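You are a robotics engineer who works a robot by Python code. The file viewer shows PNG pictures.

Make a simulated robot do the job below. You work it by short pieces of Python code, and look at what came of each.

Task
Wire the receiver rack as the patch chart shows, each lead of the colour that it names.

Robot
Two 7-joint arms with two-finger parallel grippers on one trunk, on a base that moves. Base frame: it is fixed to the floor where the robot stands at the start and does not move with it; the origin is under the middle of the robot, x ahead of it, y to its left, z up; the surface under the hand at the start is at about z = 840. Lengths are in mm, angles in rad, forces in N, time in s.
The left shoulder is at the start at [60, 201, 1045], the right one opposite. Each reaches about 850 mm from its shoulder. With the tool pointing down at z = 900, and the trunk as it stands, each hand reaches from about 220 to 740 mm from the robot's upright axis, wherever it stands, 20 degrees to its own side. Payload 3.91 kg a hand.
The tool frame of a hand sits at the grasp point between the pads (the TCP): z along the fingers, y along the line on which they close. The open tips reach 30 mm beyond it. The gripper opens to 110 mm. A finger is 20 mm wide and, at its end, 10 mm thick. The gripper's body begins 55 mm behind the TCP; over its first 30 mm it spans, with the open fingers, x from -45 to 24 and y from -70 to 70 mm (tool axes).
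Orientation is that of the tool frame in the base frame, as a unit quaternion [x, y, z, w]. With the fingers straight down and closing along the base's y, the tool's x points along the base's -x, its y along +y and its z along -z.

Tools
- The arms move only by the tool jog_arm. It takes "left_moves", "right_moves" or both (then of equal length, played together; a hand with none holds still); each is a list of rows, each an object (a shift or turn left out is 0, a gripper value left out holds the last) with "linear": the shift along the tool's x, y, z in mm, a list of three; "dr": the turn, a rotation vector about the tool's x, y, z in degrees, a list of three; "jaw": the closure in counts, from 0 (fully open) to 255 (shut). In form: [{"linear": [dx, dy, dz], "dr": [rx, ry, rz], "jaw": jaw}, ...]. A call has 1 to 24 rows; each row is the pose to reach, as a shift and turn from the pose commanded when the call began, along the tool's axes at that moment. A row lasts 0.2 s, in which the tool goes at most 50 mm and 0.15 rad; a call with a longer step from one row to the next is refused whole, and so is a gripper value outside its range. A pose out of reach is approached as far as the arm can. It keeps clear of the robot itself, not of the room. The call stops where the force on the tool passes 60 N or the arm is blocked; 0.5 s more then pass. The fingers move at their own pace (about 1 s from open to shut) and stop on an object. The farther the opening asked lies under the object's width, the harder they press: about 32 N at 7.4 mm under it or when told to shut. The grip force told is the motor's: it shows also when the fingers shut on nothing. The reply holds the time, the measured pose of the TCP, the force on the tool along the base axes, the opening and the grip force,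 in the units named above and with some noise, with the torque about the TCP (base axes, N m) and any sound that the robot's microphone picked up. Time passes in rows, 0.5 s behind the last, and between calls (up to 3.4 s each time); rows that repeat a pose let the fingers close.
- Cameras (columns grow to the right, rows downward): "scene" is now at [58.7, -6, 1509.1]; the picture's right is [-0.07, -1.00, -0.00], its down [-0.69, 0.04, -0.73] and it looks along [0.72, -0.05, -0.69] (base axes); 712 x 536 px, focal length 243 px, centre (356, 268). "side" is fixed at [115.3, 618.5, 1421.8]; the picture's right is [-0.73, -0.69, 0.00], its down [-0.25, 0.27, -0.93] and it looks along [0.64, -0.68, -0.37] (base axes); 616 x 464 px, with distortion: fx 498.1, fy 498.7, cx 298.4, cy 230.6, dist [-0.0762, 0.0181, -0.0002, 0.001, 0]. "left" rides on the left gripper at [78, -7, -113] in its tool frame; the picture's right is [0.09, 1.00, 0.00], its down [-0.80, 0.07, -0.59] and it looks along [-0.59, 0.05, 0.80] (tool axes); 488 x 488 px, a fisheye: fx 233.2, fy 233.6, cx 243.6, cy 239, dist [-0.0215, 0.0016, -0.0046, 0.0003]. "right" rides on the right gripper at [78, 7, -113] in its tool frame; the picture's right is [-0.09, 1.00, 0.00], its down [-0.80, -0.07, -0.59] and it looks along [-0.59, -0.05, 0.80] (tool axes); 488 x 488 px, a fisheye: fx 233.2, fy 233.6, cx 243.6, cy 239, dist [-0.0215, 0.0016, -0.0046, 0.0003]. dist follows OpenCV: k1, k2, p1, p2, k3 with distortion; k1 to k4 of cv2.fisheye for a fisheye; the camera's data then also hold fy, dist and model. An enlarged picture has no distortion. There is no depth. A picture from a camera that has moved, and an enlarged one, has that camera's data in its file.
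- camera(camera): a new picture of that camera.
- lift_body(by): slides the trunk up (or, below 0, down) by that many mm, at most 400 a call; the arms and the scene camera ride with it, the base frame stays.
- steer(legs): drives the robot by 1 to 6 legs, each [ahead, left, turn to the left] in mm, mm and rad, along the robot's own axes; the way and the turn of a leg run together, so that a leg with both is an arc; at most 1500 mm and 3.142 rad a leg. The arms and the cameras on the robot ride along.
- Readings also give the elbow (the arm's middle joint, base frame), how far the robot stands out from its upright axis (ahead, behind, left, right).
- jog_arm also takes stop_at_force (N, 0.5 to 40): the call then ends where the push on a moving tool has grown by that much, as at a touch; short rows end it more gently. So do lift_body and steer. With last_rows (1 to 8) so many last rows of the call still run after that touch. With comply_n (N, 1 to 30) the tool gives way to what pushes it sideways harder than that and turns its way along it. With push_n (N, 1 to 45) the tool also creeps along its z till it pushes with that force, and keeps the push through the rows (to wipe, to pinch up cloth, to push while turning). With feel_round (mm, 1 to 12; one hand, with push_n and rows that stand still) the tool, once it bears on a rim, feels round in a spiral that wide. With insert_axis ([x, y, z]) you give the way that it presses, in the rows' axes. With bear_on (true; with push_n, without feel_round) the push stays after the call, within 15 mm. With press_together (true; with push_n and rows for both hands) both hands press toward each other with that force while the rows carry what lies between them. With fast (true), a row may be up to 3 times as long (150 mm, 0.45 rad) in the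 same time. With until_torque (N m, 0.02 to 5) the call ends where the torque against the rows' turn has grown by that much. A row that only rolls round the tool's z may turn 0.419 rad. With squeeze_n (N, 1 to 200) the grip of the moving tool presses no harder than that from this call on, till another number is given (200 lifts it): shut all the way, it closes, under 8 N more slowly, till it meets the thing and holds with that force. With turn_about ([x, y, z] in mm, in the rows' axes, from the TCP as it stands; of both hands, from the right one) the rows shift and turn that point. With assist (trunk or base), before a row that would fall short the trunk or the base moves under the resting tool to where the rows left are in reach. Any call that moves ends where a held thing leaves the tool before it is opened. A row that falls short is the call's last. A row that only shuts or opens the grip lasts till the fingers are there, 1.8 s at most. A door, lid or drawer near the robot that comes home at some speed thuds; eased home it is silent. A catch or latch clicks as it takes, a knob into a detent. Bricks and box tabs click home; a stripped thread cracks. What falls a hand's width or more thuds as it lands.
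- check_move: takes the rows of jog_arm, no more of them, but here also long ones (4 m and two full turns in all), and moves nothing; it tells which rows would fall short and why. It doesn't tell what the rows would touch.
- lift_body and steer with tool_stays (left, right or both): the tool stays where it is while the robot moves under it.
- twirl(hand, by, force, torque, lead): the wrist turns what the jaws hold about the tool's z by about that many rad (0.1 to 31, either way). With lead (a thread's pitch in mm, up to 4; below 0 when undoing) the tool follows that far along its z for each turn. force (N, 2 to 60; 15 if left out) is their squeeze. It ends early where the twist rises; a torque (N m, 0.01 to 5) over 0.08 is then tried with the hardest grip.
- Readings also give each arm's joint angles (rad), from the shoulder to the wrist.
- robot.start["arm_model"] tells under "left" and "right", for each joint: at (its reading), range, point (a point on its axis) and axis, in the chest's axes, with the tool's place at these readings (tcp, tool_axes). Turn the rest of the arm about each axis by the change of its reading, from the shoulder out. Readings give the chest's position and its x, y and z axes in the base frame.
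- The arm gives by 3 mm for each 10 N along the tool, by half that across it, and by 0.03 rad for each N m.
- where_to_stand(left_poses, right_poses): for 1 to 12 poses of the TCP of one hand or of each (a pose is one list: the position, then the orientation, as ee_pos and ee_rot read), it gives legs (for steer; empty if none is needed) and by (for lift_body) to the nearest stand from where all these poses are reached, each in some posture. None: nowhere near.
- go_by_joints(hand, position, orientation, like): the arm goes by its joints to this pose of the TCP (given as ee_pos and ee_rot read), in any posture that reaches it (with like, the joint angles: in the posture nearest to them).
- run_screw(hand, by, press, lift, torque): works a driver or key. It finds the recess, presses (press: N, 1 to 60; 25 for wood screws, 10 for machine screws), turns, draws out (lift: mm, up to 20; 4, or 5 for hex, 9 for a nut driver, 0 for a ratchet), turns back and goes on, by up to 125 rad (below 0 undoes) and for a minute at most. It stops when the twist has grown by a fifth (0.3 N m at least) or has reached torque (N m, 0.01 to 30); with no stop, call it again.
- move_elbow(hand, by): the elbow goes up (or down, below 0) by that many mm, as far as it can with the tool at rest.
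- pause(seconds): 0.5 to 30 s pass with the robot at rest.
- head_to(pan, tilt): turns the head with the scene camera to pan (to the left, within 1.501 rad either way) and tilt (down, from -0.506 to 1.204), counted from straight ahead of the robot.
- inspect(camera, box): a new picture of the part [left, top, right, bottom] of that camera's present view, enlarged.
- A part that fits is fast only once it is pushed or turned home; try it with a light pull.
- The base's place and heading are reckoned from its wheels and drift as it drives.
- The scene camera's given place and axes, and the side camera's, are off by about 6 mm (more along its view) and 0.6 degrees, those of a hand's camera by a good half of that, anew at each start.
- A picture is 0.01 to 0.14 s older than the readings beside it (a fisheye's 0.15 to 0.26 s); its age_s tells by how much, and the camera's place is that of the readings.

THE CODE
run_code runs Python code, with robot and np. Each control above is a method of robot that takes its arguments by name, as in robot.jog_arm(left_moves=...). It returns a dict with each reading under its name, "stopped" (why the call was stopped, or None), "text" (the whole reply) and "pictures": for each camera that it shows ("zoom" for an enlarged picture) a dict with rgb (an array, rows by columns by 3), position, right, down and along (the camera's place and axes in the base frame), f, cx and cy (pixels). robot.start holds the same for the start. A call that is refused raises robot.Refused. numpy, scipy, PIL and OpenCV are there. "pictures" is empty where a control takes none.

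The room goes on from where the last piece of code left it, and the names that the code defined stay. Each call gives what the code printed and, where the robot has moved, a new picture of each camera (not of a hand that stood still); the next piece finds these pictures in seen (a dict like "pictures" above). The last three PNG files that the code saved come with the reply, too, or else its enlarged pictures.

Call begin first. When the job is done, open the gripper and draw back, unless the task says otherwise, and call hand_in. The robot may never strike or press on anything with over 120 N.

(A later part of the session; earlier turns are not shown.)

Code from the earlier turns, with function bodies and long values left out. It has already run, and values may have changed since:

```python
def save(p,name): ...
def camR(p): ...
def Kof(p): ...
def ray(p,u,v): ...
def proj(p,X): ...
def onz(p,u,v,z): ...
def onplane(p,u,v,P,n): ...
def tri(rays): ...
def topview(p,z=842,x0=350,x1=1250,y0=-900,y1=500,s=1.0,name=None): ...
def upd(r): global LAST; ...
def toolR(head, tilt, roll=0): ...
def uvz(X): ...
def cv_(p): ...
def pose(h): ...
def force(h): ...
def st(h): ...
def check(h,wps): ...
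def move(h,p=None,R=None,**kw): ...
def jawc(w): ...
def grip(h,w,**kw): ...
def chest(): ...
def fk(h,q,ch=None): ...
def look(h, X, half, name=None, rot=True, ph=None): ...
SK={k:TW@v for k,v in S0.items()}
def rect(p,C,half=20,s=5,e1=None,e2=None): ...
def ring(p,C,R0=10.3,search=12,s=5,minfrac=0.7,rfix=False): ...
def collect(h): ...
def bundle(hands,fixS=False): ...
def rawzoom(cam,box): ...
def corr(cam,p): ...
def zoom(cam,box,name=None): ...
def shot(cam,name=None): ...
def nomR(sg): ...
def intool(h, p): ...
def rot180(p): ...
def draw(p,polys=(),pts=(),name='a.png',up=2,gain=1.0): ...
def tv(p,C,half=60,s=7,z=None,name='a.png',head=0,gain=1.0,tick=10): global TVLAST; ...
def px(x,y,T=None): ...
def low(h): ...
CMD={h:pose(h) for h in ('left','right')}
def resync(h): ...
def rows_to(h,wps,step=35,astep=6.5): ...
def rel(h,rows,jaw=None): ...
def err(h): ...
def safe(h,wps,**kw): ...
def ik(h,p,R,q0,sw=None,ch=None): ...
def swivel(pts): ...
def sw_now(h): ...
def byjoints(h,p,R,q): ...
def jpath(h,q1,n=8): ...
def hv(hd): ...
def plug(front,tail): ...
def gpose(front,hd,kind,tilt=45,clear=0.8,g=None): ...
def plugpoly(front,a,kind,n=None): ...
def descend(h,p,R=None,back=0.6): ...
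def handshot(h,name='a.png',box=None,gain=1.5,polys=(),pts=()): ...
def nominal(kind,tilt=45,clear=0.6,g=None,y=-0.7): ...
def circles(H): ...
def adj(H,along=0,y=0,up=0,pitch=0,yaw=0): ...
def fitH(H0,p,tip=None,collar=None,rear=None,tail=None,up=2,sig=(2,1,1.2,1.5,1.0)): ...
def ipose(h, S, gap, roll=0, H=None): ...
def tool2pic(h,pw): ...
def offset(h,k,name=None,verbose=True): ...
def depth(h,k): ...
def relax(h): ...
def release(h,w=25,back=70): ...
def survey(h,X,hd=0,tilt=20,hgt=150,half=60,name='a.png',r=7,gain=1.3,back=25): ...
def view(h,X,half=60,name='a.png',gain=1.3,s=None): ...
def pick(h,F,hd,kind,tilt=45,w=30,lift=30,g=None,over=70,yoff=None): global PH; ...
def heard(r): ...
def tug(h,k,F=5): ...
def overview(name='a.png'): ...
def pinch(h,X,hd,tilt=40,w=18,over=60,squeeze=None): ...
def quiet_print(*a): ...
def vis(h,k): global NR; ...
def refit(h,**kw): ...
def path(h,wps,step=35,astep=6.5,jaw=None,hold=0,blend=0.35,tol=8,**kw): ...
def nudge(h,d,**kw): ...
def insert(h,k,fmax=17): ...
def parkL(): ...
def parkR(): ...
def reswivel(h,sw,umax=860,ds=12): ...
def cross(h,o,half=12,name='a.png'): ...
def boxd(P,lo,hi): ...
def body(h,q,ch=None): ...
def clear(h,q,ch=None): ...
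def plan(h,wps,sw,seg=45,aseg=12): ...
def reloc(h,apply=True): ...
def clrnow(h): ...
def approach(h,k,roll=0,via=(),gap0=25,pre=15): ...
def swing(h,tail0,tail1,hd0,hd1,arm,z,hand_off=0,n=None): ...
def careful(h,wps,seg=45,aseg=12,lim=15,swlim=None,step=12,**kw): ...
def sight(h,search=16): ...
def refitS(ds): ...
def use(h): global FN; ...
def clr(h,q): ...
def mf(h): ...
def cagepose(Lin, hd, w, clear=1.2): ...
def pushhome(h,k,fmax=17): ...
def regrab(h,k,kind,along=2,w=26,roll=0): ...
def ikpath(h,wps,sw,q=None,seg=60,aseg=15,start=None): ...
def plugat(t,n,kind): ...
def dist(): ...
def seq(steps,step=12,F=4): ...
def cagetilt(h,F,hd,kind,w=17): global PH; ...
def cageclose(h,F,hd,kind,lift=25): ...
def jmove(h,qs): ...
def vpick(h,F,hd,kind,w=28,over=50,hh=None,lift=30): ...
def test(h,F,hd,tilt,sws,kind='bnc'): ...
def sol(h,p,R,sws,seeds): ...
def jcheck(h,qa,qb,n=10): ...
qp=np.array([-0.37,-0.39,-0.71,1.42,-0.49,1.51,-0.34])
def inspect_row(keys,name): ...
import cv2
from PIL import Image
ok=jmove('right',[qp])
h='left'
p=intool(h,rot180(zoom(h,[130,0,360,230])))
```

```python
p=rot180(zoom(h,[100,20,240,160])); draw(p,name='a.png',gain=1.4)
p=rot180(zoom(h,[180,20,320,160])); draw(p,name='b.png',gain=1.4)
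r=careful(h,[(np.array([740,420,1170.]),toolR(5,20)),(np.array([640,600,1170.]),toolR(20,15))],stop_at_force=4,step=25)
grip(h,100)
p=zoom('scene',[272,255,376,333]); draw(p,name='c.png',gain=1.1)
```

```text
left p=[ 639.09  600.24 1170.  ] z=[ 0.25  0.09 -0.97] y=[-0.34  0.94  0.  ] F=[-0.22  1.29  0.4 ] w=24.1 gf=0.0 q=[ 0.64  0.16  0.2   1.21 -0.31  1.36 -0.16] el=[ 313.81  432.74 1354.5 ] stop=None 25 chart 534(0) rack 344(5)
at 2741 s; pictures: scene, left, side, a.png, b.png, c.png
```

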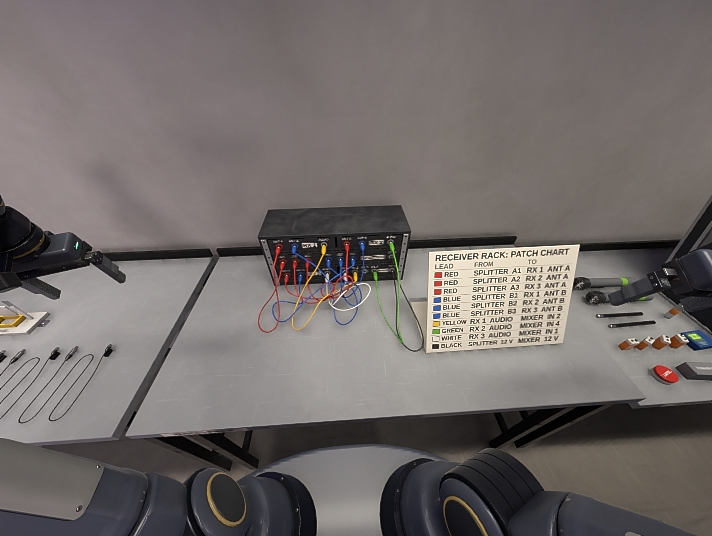

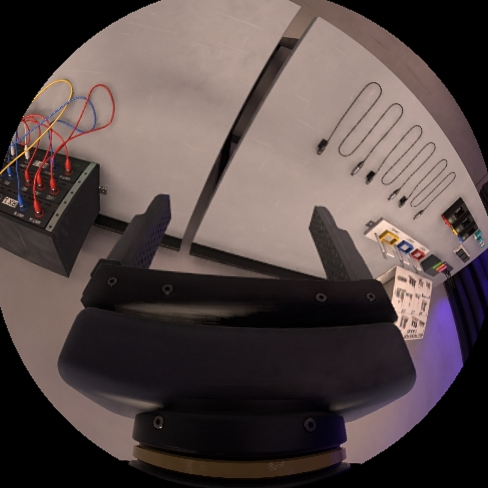

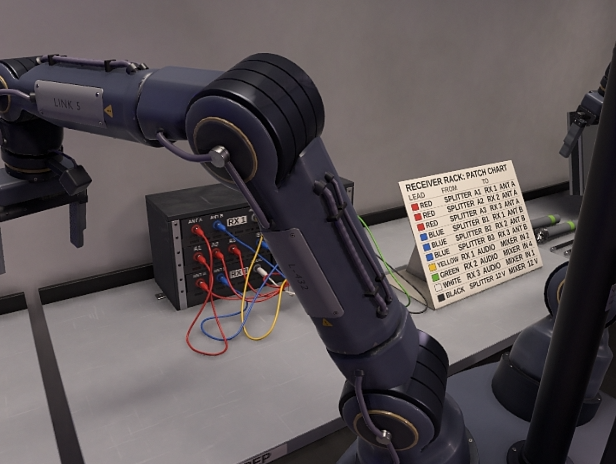

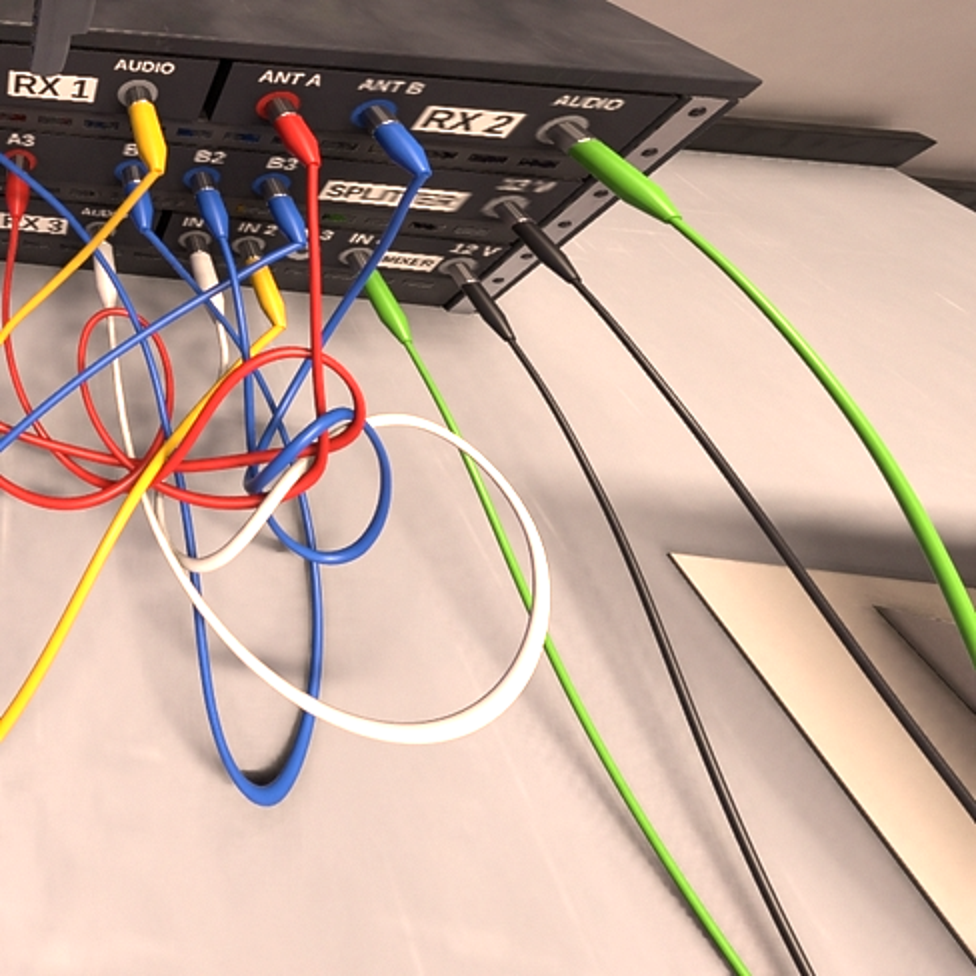

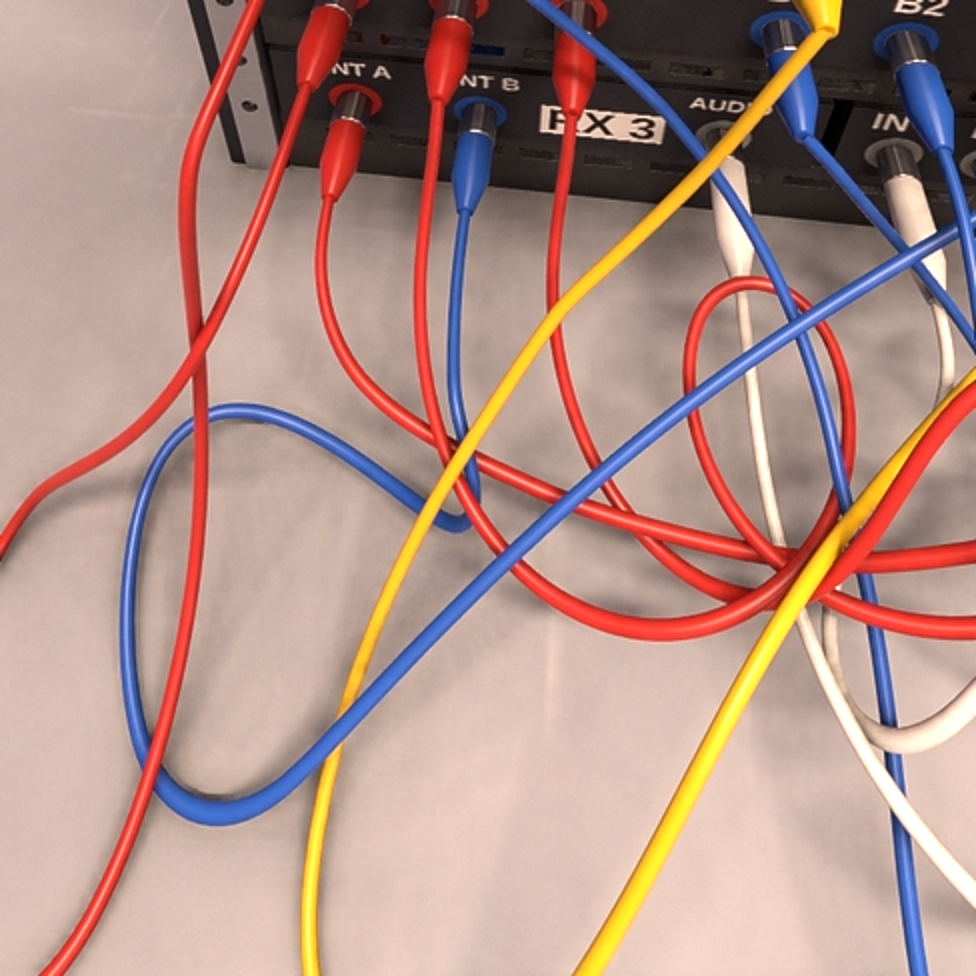

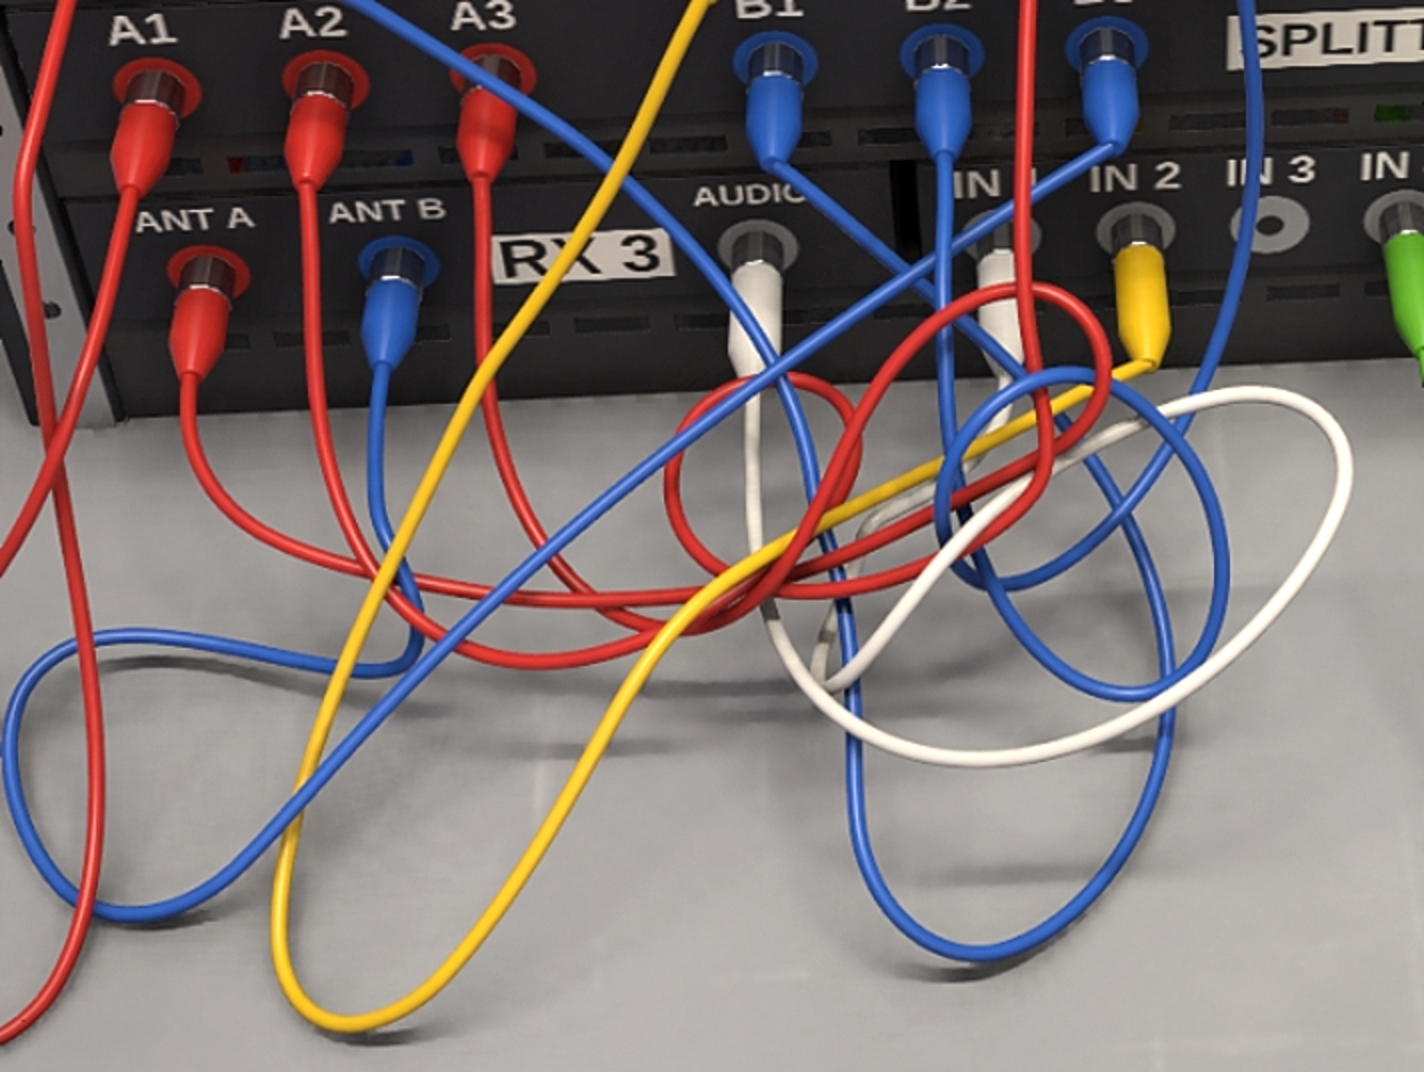

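```python
r=robot.pause(seconds=5); upd(r); print(r['text'][:900])
p=zoom('scene',[420,238,590,360]); save(p,'a.png')
p=zoom('scene',[250,215,430,360]); draw(p,name='b.png',gain=1.2)
```

```text
clock: 2745.8
left_ee_pos: [767.4, 427.6, 1169.3]
left_ee_rot: [-0.053, 0.99, 0.009, 0.129]
left_force: [-0.4, -0.7, -0.1]
left_mean force: [-0.03, 0.07, 0.0]
left_moment: [0.01, -0.01, 0.0]
left_grip_width: 100.4
left_gripper_force: 0.1
left_joint angles: [0.641, 0.164, 0.201, 1.201, -0.312, 1.363, -0.15]
left_elbow: [412.6, 343.0, 1352.2]
right_ee_pos: [367.9, -534.3, 1222.4]
right_ee_rot: [0.204, 0.963, -0.041, 0.17]
right_force: [0.1, -0.8, -0.4]
right_mean force: [0.02, 0.01, 0.01]
right_moment: [-0.02, -0.02, 0.01]
right_grip_width: 100.9
right_gripper_force: 0.1
right_joint angles: [-0.316, -0.38, -0.679, 1.428, -0.468, 1.501, -0.358]
right_elbow: [90.7, -290.9, 1331.1]
trunk travel left (down, up): [-496.0, 94.0]
robot x, y, heading: [228.4, 31.4, -0.233]
stands out: [465.0, 287.0, 577.0, 583.0]
chest position: [230.3, 30.7, 1052.6]
chest axes: [[0.9721, -0.2348, -0.0007], [0.234
at 2746 s; pictures: scene, side, a.png, b.png
```

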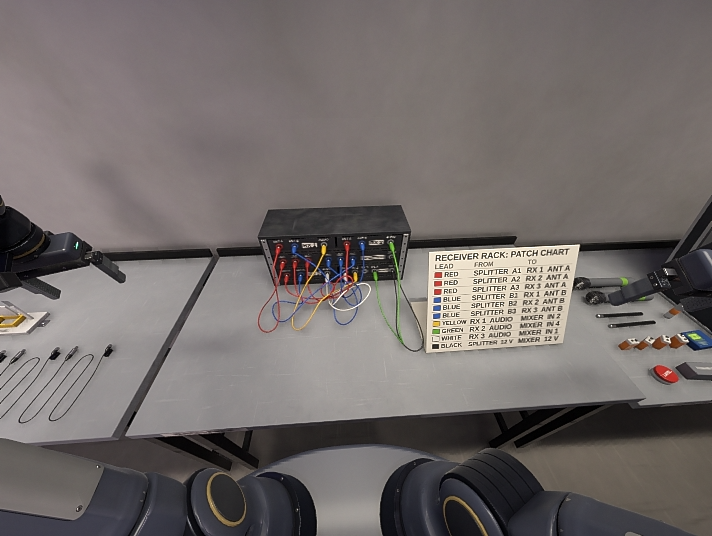

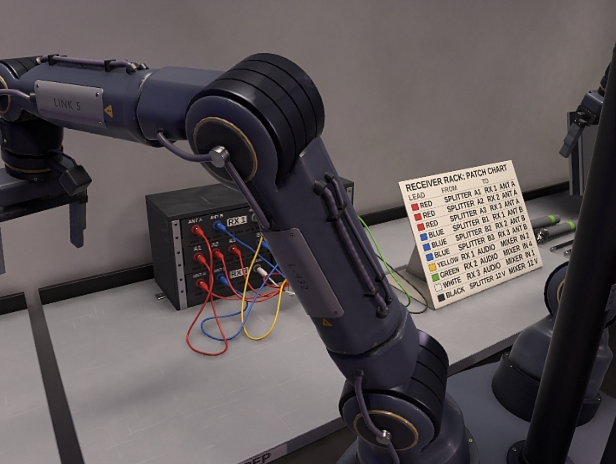

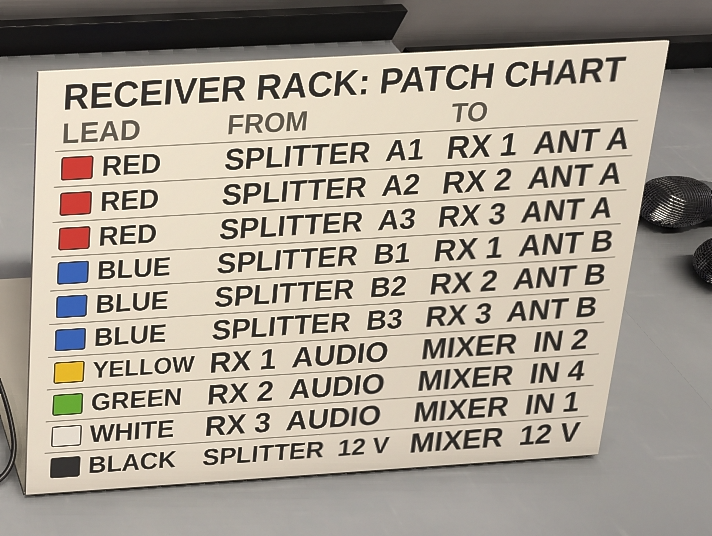

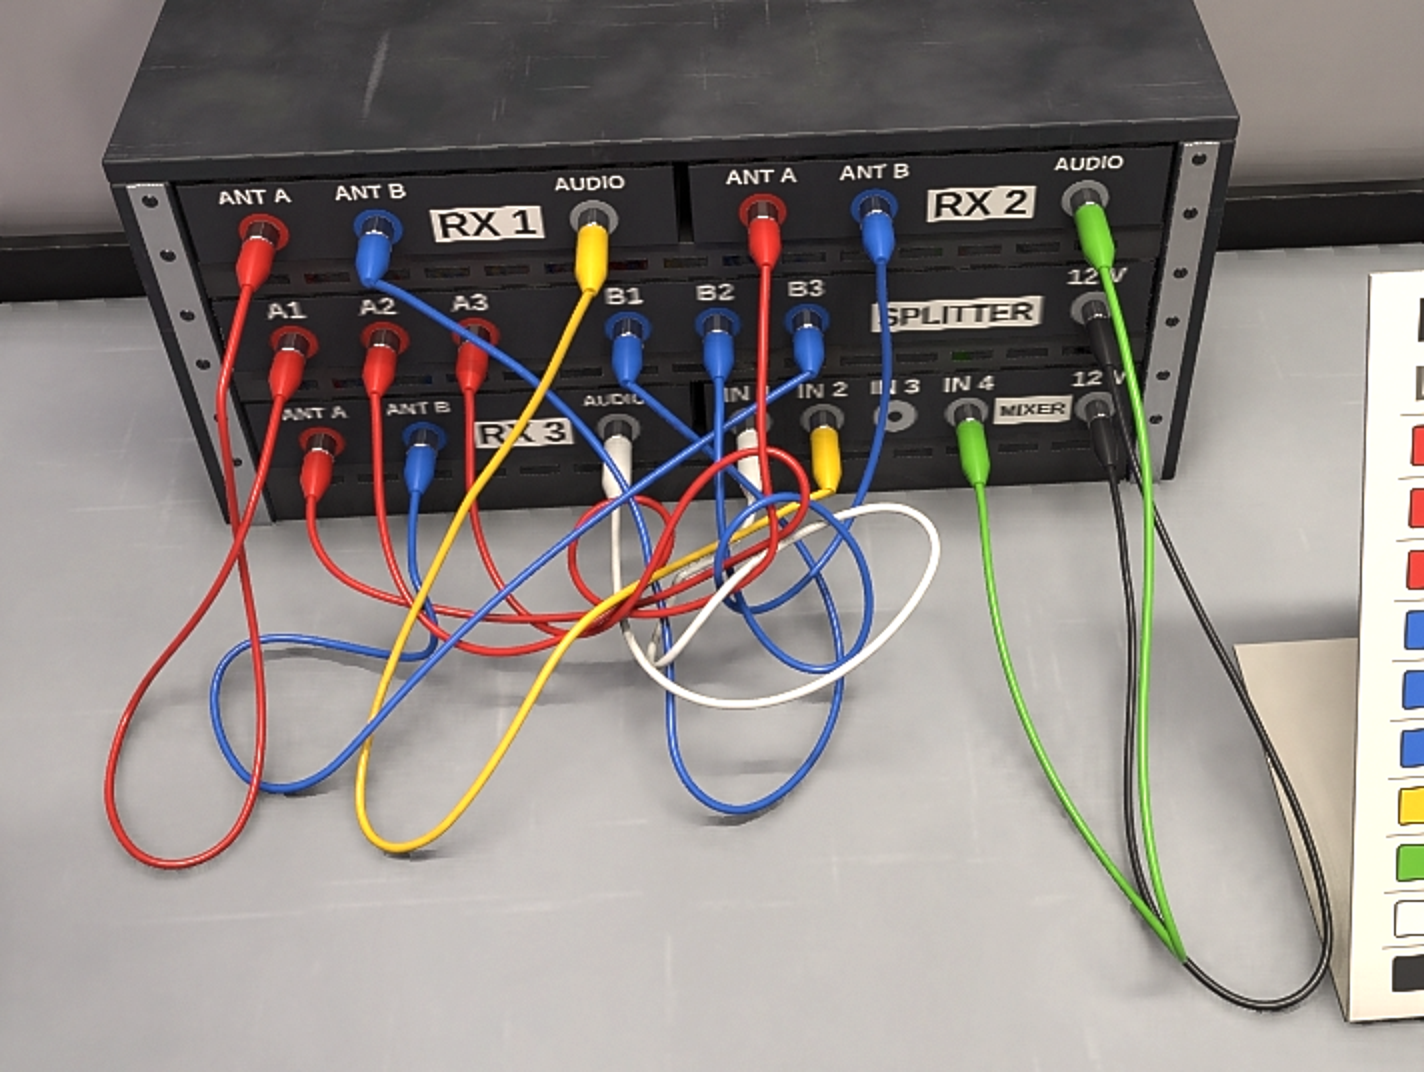

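Request:
hand_in()

```text
Handed in.
```

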